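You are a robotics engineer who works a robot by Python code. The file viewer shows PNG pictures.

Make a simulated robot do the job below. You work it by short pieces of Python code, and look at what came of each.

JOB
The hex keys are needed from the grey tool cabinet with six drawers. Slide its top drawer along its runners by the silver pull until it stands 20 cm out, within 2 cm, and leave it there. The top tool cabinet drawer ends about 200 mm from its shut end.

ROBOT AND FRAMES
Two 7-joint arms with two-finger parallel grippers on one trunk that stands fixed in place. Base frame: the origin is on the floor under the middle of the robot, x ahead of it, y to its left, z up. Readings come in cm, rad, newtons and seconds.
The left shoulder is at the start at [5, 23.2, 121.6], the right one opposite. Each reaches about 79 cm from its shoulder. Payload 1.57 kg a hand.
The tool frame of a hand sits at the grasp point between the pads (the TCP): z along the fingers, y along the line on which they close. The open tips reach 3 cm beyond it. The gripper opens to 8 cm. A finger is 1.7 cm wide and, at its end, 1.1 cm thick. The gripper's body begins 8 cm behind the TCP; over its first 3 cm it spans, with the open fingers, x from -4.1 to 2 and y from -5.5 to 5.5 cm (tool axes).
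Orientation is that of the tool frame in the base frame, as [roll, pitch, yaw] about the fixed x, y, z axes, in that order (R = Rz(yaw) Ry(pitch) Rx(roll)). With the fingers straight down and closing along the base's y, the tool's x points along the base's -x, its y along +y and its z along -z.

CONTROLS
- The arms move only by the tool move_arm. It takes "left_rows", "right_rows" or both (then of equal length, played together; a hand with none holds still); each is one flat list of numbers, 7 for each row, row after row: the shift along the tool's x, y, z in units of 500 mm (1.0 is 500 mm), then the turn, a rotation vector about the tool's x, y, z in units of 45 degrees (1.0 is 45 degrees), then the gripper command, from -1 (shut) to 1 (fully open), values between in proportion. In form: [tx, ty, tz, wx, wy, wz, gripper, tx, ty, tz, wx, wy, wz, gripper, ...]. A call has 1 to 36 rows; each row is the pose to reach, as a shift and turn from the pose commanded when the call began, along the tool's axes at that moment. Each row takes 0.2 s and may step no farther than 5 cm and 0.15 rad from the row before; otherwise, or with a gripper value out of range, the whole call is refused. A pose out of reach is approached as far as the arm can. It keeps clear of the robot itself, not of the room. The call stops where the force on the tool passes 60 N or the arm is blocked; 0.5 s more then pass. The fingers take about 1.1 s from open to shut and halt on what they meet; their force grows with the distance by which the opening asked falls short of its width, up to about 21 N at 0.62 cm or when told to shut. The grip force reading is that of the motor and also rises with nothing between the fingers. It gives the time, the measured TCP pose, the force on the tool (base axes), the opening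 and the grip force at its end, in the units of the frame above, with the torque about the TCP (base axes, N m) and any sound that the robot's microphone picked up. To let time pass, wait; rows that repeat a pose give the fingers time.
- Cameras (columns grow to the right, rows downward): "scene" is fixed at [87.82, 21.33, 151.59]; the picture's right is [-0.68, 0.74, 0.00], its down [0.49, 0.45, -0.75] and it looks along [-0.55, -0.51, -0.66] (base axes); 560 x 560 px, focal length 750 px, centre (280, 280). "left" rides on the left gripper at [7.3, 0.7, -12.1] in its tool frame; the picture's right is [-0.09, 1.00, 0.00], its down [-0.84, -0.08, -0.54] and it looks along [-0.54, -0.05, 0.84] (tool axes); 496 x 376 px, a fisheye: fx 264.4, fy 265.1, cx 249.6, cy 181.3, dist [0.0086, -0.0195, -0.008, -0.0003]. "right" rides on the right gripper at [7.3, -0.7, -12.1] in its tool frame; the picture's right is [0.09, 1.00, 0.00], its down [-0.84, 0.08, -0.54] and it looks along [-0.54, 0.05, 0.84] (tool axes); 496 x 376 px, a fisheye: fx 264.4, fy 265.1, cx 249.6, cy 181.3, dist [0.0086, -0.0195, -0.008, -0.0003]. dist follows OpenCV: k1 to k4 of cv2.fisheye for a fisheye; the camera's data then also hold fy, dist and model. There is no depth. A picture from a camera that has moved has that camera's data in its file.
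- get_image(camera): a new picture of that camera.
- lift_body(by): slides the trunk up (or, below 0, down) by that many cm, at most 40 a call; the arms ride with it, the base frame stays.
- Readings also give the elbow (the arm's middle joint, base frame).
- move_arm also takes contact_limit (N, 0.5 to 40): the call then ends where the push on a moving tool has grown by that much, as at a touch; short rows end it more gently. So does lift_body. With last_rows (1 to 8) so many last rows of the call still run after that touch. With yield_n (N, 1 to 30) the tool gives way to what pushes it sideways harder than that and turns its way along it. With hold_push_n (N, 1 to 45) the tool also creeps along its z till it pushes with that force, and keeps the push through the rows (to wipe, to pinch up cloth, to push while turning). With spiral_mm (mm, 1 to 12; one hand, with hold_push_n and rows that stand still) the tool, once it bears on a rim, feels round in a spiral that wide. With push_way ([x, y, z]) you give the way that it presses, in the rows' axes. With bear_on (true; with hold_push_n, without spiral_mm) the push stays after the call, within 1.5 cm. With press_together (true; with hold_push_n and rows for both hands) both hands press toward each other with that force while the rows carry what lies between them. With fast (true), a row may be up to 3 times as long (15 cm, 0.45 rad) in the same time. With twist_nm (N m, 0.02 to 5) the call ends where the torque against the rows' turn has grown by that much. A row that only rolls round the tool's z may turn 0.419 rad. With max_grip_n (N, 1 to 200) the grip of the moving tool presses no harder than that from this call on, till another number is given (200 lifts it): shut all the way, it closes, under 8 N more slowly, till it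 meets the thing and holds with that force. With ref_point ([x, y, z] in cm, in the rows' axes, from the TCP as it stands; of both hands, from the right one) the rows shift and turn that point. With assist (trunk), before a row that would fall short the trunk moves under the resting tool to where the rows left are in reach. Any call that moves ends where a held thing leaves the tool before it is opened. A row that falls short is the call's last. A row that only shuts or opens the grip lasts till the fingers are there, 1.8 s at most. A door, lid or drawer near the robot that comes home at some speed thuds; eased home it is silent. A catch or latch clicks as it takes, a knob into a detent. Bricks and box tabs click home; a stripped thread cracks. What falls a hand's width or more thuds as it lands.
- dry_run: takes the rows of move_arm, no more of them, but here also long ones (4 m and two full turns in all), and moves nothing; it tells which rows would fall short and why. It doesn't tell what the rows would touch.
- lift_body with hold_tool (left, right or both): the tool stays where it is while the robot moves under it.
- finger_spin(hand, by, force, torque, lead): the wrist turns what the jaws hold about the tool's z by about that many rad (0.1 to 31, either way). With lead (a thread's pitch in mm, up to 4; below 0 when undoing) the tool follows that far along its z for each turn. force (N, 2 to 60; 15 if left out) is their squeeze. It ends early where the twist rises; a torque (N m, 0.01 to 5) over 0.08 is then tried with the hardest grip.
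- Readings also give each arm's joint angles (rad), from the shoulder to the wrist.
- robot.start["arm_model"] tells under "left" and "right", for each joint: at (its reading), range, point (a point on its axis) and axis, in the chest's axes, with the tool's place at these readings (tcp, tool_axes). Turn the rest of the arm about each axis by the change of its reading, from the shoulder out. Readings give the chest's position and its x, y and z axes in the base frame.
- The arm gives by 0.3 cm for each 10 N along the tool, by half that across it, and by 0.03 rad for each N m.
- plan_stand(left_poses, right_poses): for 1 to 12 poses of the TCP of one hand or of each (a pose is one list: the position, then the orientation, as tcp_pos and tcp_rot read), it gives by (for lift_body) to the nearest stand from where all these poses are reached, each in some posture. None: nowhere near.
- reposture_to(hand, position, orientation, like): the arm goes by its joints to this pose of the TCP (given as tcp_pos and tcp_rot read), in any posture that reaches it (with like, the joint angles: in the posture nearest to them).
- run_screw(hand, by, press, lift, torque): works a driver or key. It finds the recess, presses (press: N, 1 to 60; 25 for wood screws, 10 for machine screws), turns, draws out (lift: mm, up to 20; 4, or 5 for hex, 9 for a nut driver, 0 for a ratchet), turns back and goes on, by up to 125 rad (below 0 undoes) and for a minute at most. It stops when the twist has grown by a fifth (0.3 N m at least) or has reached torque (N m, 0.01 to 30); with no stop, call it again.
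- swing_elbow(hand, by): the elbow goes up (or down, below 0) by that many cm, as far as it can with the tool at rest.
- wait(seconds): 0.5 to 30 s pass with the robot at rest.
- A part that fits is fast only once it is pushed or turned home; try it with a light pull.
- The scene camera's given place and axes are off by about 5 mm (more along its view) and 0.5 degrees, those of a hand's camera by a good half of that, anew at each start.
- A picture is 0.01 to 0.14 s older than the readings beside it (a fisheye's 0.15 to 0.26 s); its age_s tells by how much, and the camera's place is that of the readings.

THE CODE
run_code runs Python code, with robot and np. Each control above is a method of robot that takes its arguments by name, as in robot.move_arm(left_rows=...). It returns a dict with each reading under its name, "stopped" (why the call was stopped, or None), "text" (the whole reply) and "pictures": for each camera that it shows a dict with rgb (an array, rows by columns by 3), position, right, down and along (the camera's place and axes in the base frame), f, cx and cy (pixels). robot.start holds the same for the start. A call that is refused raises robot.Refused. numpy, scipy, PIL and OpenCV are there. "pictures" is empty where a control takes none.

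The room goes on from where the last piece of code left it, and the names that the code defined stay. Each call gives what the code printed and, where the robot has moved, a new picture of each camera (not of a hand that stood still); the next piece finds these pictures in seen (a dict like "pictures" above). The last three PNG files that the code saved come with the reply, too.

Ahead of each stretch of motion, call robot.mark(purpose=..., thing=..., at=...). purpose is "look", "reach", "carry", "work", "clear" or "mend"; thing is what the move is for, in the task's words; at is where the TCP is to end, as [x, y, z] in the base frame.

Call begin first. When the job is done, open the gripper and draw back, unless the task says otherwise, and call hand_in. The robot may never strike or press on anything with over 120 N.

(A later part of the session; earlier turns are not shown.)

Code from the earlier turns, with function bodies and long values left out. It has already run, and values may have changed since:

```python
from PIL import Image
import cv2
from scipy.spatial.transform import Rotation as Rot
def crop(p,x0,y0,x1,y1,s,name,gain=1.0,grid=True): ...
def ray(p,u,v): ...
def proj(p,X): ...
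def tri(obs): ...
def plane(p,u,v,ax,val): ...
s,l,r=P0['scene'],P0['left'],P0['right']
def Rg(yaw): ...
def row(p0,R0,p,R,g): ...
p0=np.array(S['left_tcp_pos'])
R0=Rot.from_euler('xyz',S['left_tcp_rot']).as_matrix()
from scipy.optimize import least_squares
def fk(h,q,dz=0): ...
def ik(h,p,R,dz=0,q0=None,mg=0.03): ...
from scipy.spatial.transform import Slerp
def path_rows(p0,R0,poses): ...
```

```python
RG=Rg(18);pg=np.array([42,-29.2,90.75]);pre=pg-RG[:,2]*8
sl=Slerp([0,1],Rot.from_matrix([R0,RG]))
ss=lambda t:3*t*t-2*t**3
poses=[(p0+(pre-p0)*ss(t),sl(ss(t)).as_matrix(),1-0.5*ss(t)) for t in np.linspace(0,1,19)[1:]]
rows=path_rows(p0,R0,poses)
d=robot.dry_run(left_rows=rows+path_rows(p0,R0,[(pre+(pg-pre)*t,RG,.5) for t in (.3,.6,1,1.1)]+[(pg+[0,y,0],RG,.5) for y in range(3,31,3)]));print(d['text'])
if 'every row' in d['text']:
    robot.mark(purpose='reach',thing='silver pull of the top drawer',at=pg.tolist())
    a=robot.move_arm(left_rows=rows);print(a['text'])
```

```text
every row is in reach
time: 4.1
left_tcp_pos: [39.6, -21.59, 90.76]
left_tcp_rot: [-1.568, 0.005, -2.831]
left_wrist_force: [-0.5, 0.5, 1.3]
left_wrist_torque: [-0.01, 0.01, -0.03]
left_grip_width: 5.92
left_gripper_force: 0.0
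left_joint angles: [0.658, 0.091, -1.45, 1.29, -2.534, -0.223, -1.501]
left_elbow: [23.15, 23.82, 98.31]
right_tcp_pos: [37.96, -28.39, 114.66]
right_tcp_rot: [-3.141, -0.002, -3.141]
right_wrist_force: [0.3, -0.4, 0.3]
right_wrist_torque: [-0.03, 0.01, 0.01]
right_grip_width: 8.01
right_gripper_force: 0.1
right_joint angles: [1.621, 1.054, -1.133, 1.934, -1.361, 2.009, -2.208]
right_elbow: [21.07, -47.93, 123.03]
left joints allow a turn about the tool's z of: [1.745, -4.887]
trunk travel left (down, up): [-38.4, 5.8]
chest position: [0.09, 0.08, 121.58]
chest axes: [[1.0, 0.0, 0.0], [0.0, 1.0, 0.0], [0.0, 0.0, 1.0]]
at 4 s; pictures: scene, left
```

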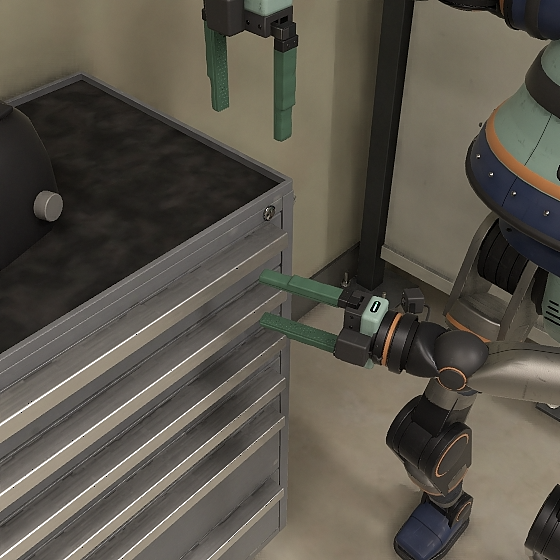

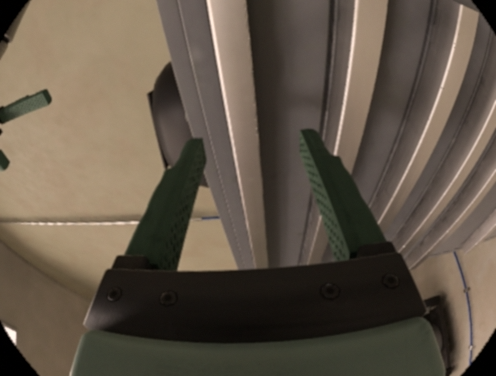

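```python
l1=seen['left'];s1=seen['scene']
print(l1['position'],l1['right'],l1['down'],l1['along'])
g=l1['rgb'].astype(float).mean(2)
for v in (10,60,120,180,240):
    print(v,' '.join(f'{u}:{int(g[v,u])}' for u in range(198+v//7,256+v//14)))
im=cv2.resize(l1['rgb'],None,fx=3,fy=3,interpolation=cv2.INTER_CUBIC)
for y,z,c in [(-29.6,92,(255,0,0)),(-29.6,89.5,(0,255,0)),(-29.6,82.2,(255,0,0)),(-29.6,79.7,(0,255,0)),(-32.85,82.8,(0,255,255)),(-32.85,92.6,(0,255,255))]:
    for q in proj(l1,np.array([[x,y,z] for x in np.arange(30.6,89,1.5)])):
        cv2.circle(im,tuple(((q+.5)*3).astype(int).tolist()),2,c,-1)
Image.fromarray(im[:850,350:1300]).save('a.png')
```

```text
[ 28.89 -12.49  89.99] [ 0.0902  0.0241 -0.9957] [0.6308 0.7722 0.0759] [ 0.7707 -0.6349  0.0546]
10 199:90 200:90 201:90 202:88 203:87 204:87 205:81 206:74 207:111 208:177 209:227 210:235 211:216 212:188 213:174 214:171 215:169 216:167 217:163 218:163 219:160 220:158 221:156 222:153 223:153 224:149 225:148 226:147 227:143 228:142 229:141 230:138 231:139 232:135 233:136 234:134 235:133 236:131 237:129 238:129 239:128 240:126 241:126 242:124 243:122 244:120 245:116 246:92 247:58 248:35 249:31 250:31 251:33 252:34 253:35 254:35 255:37
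60 206:90 207:88 208:89 209:88 210:88 211:88 212:87 213:85 214:77 215:89 216:151 217:220 218:237 219:218 220:181 221:159 222:152 223:150 224:148 225:146 226:144 227:142 228:141 229:139 230:139 231:136 232:135 233:133 234:130 235:129 236:127 237:125 238:126 239:124 240:125 241:123 242:122 243:121 244:121 245:119 246:118 247:117 248:115 249:111 250:107 251:92 252:58 253:31 254:30 255:33 256:34 257:35 258:36 259:36
120 215:91 216:90 217:90 218:89 219:90 220:88 221:87 222:87 223:87 224:83 225:83 226:111 227:170 228:218 229:219 230:180 231:149 232:139 233:138 234:137 235:134 236:130 237:128 238:126 239:123 240:121 241:119 242:118 243:115 244:115 245:113 246:112 247:111 248:111 249:109 250:109 251:108 252:107 253:106 254:108 255:107 256:93 257:62 258:37 259:32 260:34 261:33 262:36 263:36
180 223:92 224:91 225:92 226:93 227:93 228:94 229:91 230:92 231:90 232:86 233:85 234:84 235:82 236:81 237:110 238:158 239:187 240:161 241:123 242:110 243:108 244:108 245:106 246:104 247:105 248:104 249:105 250:103 251:102 252:101 253:98 254:98 255:98 256:97 257:96 258:94 259:94 260:90 261:78 262:60 263:41 264:37 265:38 266:39 267:37
240 232:95 233:94 234:92 235:92 236:96 237:99 238:96 239:95 240:93 241:94 242:94 243:93 244:93 245:93 246:93 247:90 248:94 249:115 250:124 251:107 252:93 253:90 254:88 255:88 256:88 257:86 258:85 259:85 260:85 261:86 262:86 263:85 264:82 265:77 266:61 267:47 268:41 269:43 270:44 271:44 272:45
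at 4 s; pictures: a.png
```

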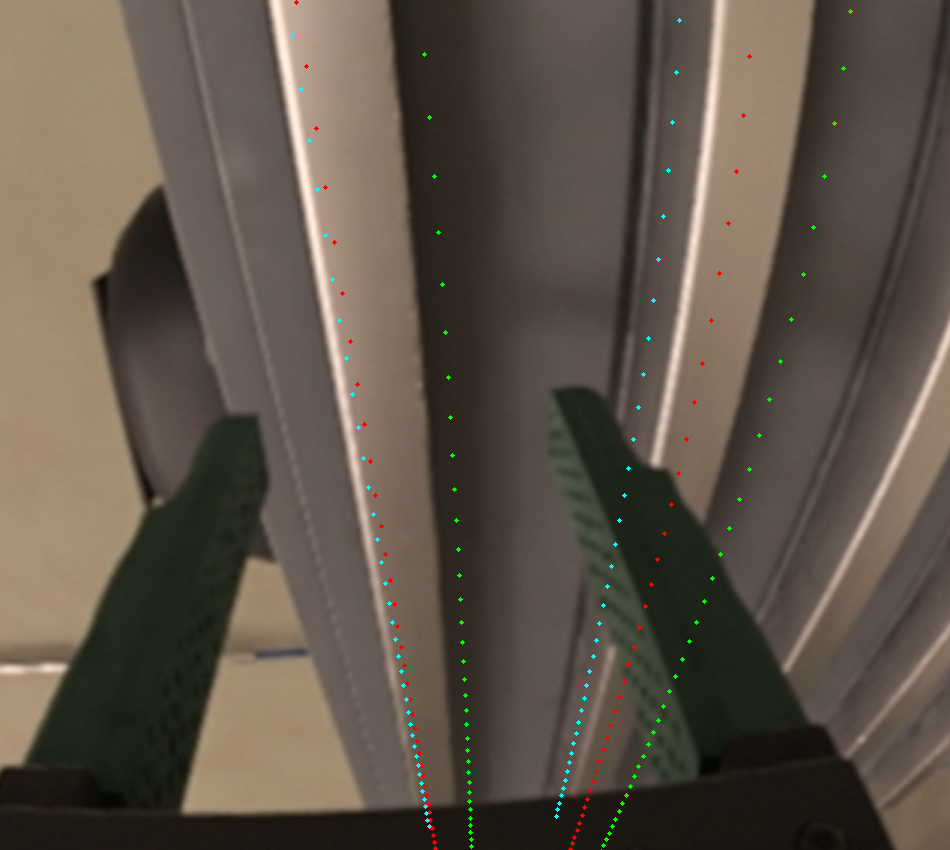

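```python
for v,u1,u2 in [(10,207.5,246.4),(60,215.8,251.5),(120,226.5,256.7),(180,237.2,261.7),(240,248.7,265.8)]:
    print(plane(l1,u1,v,1,-29.5).round(2),plane(l1,u2,v,1,-29.5).round(2))
pc=np.array(a['left_tcp_pos']);Rc=Rot.from_euler('xyz',a['left_tcp_rot']).as_matrix()
for sx in(.85,-.85):
  for sy in(-2.96,2.96):
    print(sx,sy,((proj(l1,pc+Rc@[sx,sy,3])+.5)*3-[350,0]).round(0),proj(s1,pc+Rc@[sx,sy,3]).round(1))
# line of top front edge from all views
def linefit(obs):
    def f(z):
        o=[]
        for p,u,v in obs:
            c,d=ray(p,u,v);e=np.array([1,z[2],0]);n=np.cross(d,e);n/=np.linalg.norm(n)
            o.append((np.array([42,z[0],z[1]])-c)@n*(0.5 if 'model' not in p else 1))
        return o
    o=least_squares(f,[-29.5,92,0]);return o.x.round(3),o.fun.round(2)
print(linefit([(r,247,31),(r,239.5,120),(r,232.5,220),(s,286.5,232.5),(s,139,331.5),(s,0,424),(l,63.3,51.5),(l,75,100),(l,102,180),(l1,209.5,10),(l1,228.5,120),(l1,239,180)]))
crop(s1,240,250,360,360,7,'a.png',1.3)
```

```text
[ 32.66 -29.5   92.54] [ 32.99 -29.5   90.15]
[ 36.33 -29.5   92.57] [ 36.62 -29.5   90.15]
[ 41.63 -29.5   92.59] [ 41.91 -29.5   90.19]
[ 49.18 -29.5   92.67] [ 49.48 -29.5   90.22]
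[ 62.54 -29.5   92.76] [ 62.9  -29.5   90.35]
0.85 -2.96 [[255. 433.]] [[268.1 274.5]]
0.85 2.96 [[539. 410.]] [[268.4 311. ]]
-0.85 -2.96 [[268. 504.]] [[261.8 283.1]]
-0.85 2.96 [[540. 483.]] [[262.4 319.7]]
(array([-2.9349e+01,  9.2350e+01, -1.0000e-03]), array([-0.2 , -0.13, -0.01, -0.13, -0.14, -0.18,  0.15,  0.24,  0.21,
       -0.04, -0.06, -0.12]))
at 4 s; pictures: a.png
```

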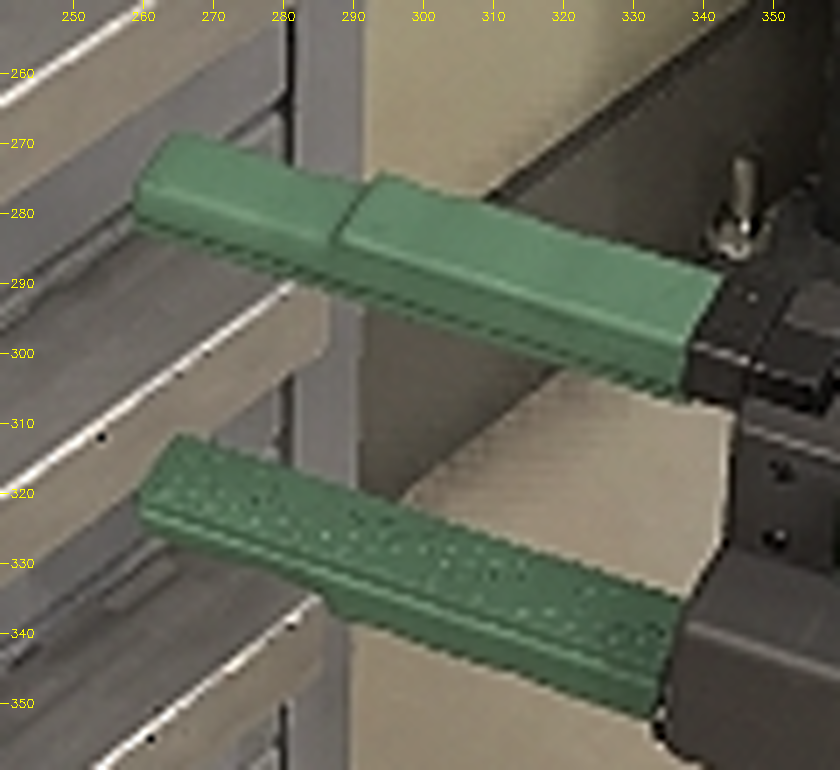

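```python
pg=np.array([42,-28.9,91.4])
poses=[]
for t in np.linspace(0,1,8)[1:]:
    p=pre+(pg-pre)*ss(t);p[2]=pre[2]+(pg[2]-pre[2])*ss(min(1,t*1.7));poses.append((p,RG,0.5))
poses+=[(pg,RG,-1)]
robot.mark(purpose='reach',thing='silver pull of the top drawer',at=pg.tolist())
a=robot.move_arm(left_rows=path_rows(pre,RG,poses));print(a['text'])
```

```text
time: 7.0
left_tcp_pos: [42.17, -29.08, 91.63]
left_tcp_rot: [-1.563, 0.0, -2.833]
left_wrist_force: [-0.1, 1.6, 3.2]
left_wrist_torque: [0.04, 0.12, -0.02]
left_grip_width: 2.39
left_gripper_force: 20.7
left_joint angles: [0.833, -0.199, -1.642, 0.906, -2.253, -0.36, -1.539]
left_elbow: [26.04, 15.35, 102.23]
right_tcp_pos: [37.93, -28.36, 114.72]
right_tcp_rot: [-3.141, -0.002, -3.141]
right_wrist_force: [-0.2, 0.2, 0.6]
right_wrist_torque: [0.0, 0.01, -0.01]
right_grip_width: 8.01
right_gripper_force: 0.0
right_joint angles: [1.621, 1.054, -1.133, 1.934, -1.361, 2.009, -2.208]
right_elbow: [20.9, -47.8, 123.48]
left joints allow a turn about the tool's z of: [0.0, -4.712]
trunk travel left (down, up): [-38.4, 5.8]
chest position: [0.06, 0.1, 121.62]
chest axes: [[1.0, 0.0, 0.0003], [0.0, 1.0, -0.0003], [-0.0003, 0.0003, 1.0]]
at 7 s; pictures: scene, left
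```

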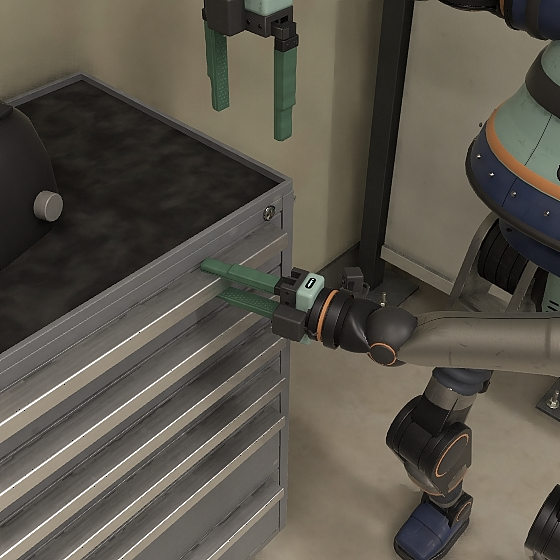

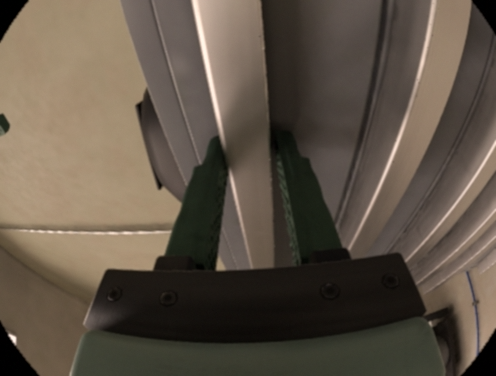

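```python
l2=seen['left'];s2=seen['scene'];a_grip=a
pe=pg+[0,20,0]
rows=path_rows(pg,RG,[(pg+(pe-pg)*ss(t),RG,-1) for t in np.linspace(0,1,25)[1:]])
d=robot.dry_run(left_rows=rows);print(d['text'])
if 'every row' in d['text']:
    robot.mark(purpose='work',thing='top drawer, by its silver pull',at=pe.tolist())
    a=robot.move_arm(left_rows=rows);print(a['stopped'],a['text'])
```

```text
every row is in reach
None time: 12.2
left_tcp_pos: [42.22, -9.22, 91.61]
left_tcp_rot: [-1.568, -0.001, -2.83]
left_wrist_force: [1.5, -3.1, 3.2]
left_wrist_torque: [0.0, 0.08, -0.26]
left_grip_width: 2.4
left_gripper_force: 21.2
left_joint angles: [0.901, 0.459, -1.717, 1.525, -2.224, -0.428, -1.552]
left_elbow: [26.21, 34.49, 104.43]
right_tcp_pos: [37.96, -28.42, 114.69]
right_tcp_rot: [-3.141, -0.002, -3.141]
right_wrist_force: [-0.9, 1.1, 0.5]
right_wrist_torque: [0.02, 0.01, -0.02]
right_grip_width: 8.01
right_gripper_force: 0.1
right_joint angles: [1.623, 1.052, -1.131, 1.934, -1.36, 2.011, -2.208]
right_elbow: [20.99, -48.01, 123.1]
left joints allow a turn about the tool's z of: [1.92, -4.712]
trunk travel left (down, up): [-38.4, 5.8]
chest position: [0.02, 0.01, 121.53]
chest axes: [[1.0, 0.0, 0.0], [0.0, 1.0, 0.0004], [0.0, -0.0004, 1.0]]
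at 12 s; pictures: scene, left
```

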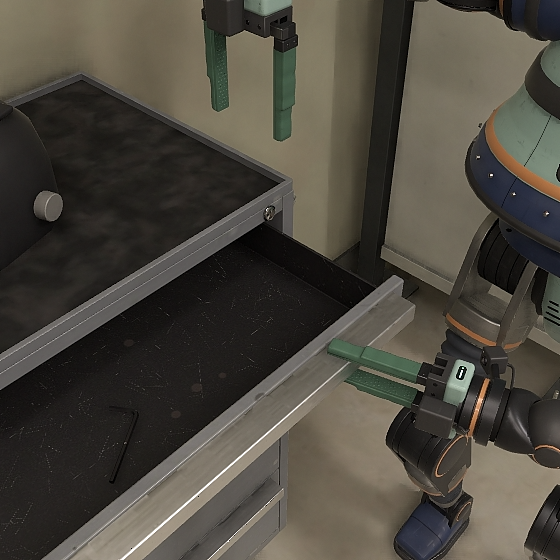

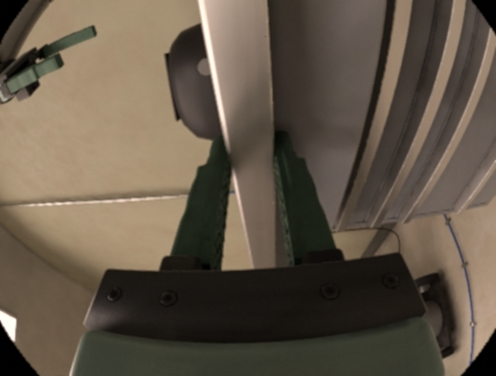

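```python
s3=seen['scene']
crop(s3,360,260,440,340,10,'a.png',1.3)
for u,v in [(287,246),(286.5,232.5),(280,211)]:
    X=plane(s,u,v,2,90.2 if v==246 else 92.6 if v>220 else 93.1)
    print(X.round(2),[proj(s,X+[0,d,0])[0].round(1) for d in (19,20,21)])
```

```text
[ 30.97 -29.57  90.2 ] [array([406.9, 314.6]), array([413.9, 318.6]), array([421.1, 322.7])]
[ 31.2  -29.47  92.6 ] [array([408.8, 301. ]), array([416., 305.]), array([423.3, 309.1])]
[ 28.84 -32.76  93.1 ] [array([398. , 275.1]), array([404.9, 278.9]), array([411.9, 282.7])]
at 12 s; pictures: a.png
```

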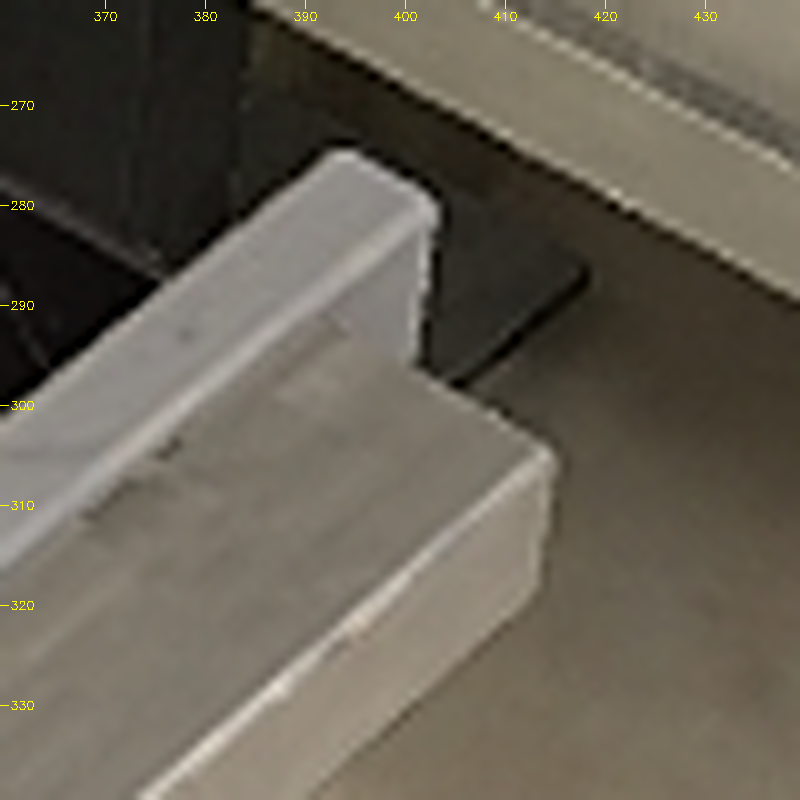

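```python
pb=pe-RG[:,2]*11
poses=[(pe,RG,1)]+[(pe+(pb-pe)*ss(t),RG,1) for t in np.linspace(0,1,8)[1:]]
rows=path_rows(pe,RG,poses)
d=robot.dry_run(left_rows=rows);print(d['text'])
if 'every row' in d['text']:
    robot.mark(purpose='clear',thing='silver pull of the top drawer',at=pb.tolist())
    a=robot.move_arm(left_rows=rows);print(a['stopped'],a['text'])
    s4=robot.get_image(camera='scene')['pictures']['scene']
    crop(s4,360,260,440,340,10,'a.png',1.3)
```

```text
every row is in reach
None time: 15.1
left_tcp_pos: [38.8, 1.47, 91.38]
left_tcp_rot: [-1.57, 0.001, -2.83]
left_wrist_force: [-0.1, -0.4, 0.9]
left_wrist_torque: [0.01, 0.02, 0.02]
left_grip_width: 8.0
left_gripper_force: 0.0
left_joint angles: [0.93, 0.784, -1.831, 1.724, -2.33, -0.578, -1.484]
left_elbow: [22.45, 42.59, 107.77]
right_tcp_pos: [37.95, -28.39, 114.7]
right_tcp_rot: [-3.141, -0.002, -3.141]
right_wrist_force: [0.1, 0.6, -0.4]
right_wrist_torque: [-0.01, 0.03, 0.0]
right_grip_width: 8.01
right_gripper_force: 0.2
right_joint angles: [1.623, 1.052, -1.131, 1.934, -1.36, 2.011, -2.208]
right_elbow: [20.99, -48.01, 123.1]
left joints allow a turn about the tool's z of: [1.92, -4.712]
trunk travel left (down, up): [-38.4, 5.9]
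chest position: [0.02, 0.05, 121.53]
chest axes: [[1.0, 0.0, 0.0], [0.0, 1.0, -0.0001], [0.0, 0.0001, 1.0]]
at 15 s; pictures: scene, left, a.png
```

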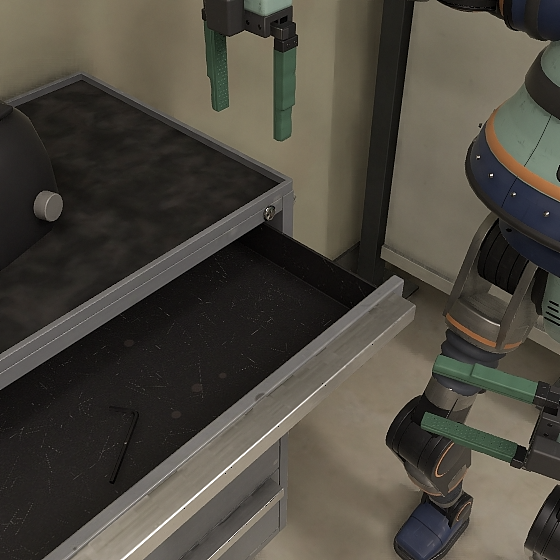

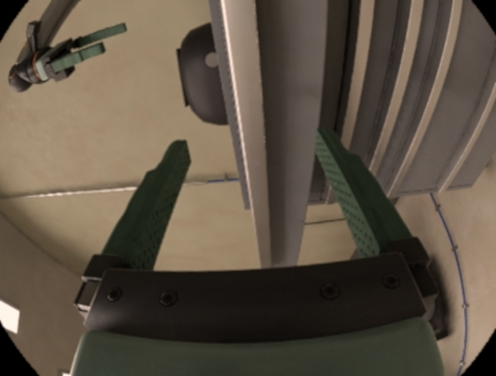

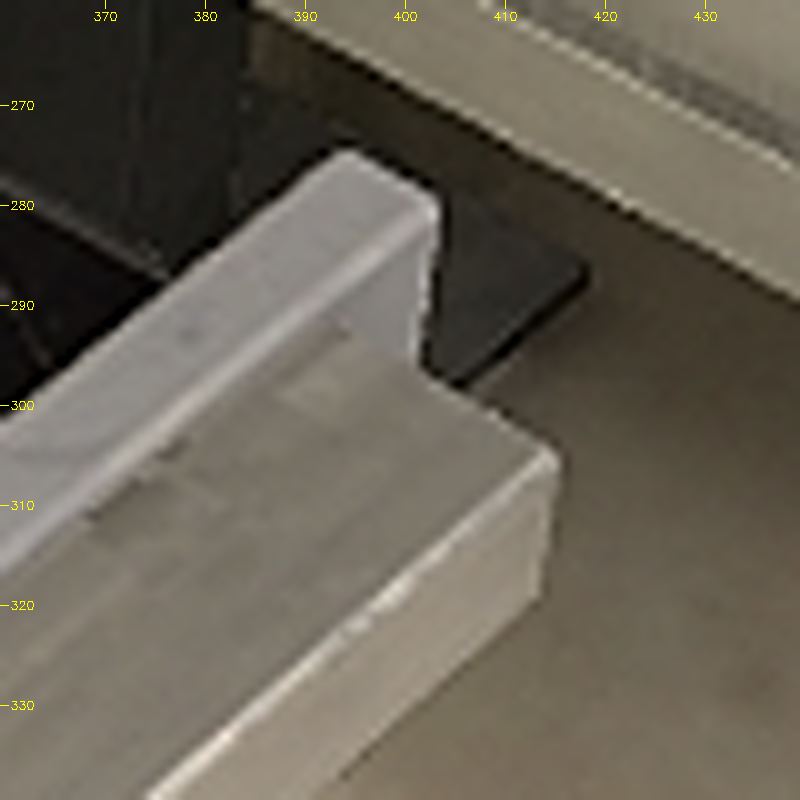

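Request:
hand_in()

```text
Handed in.
```

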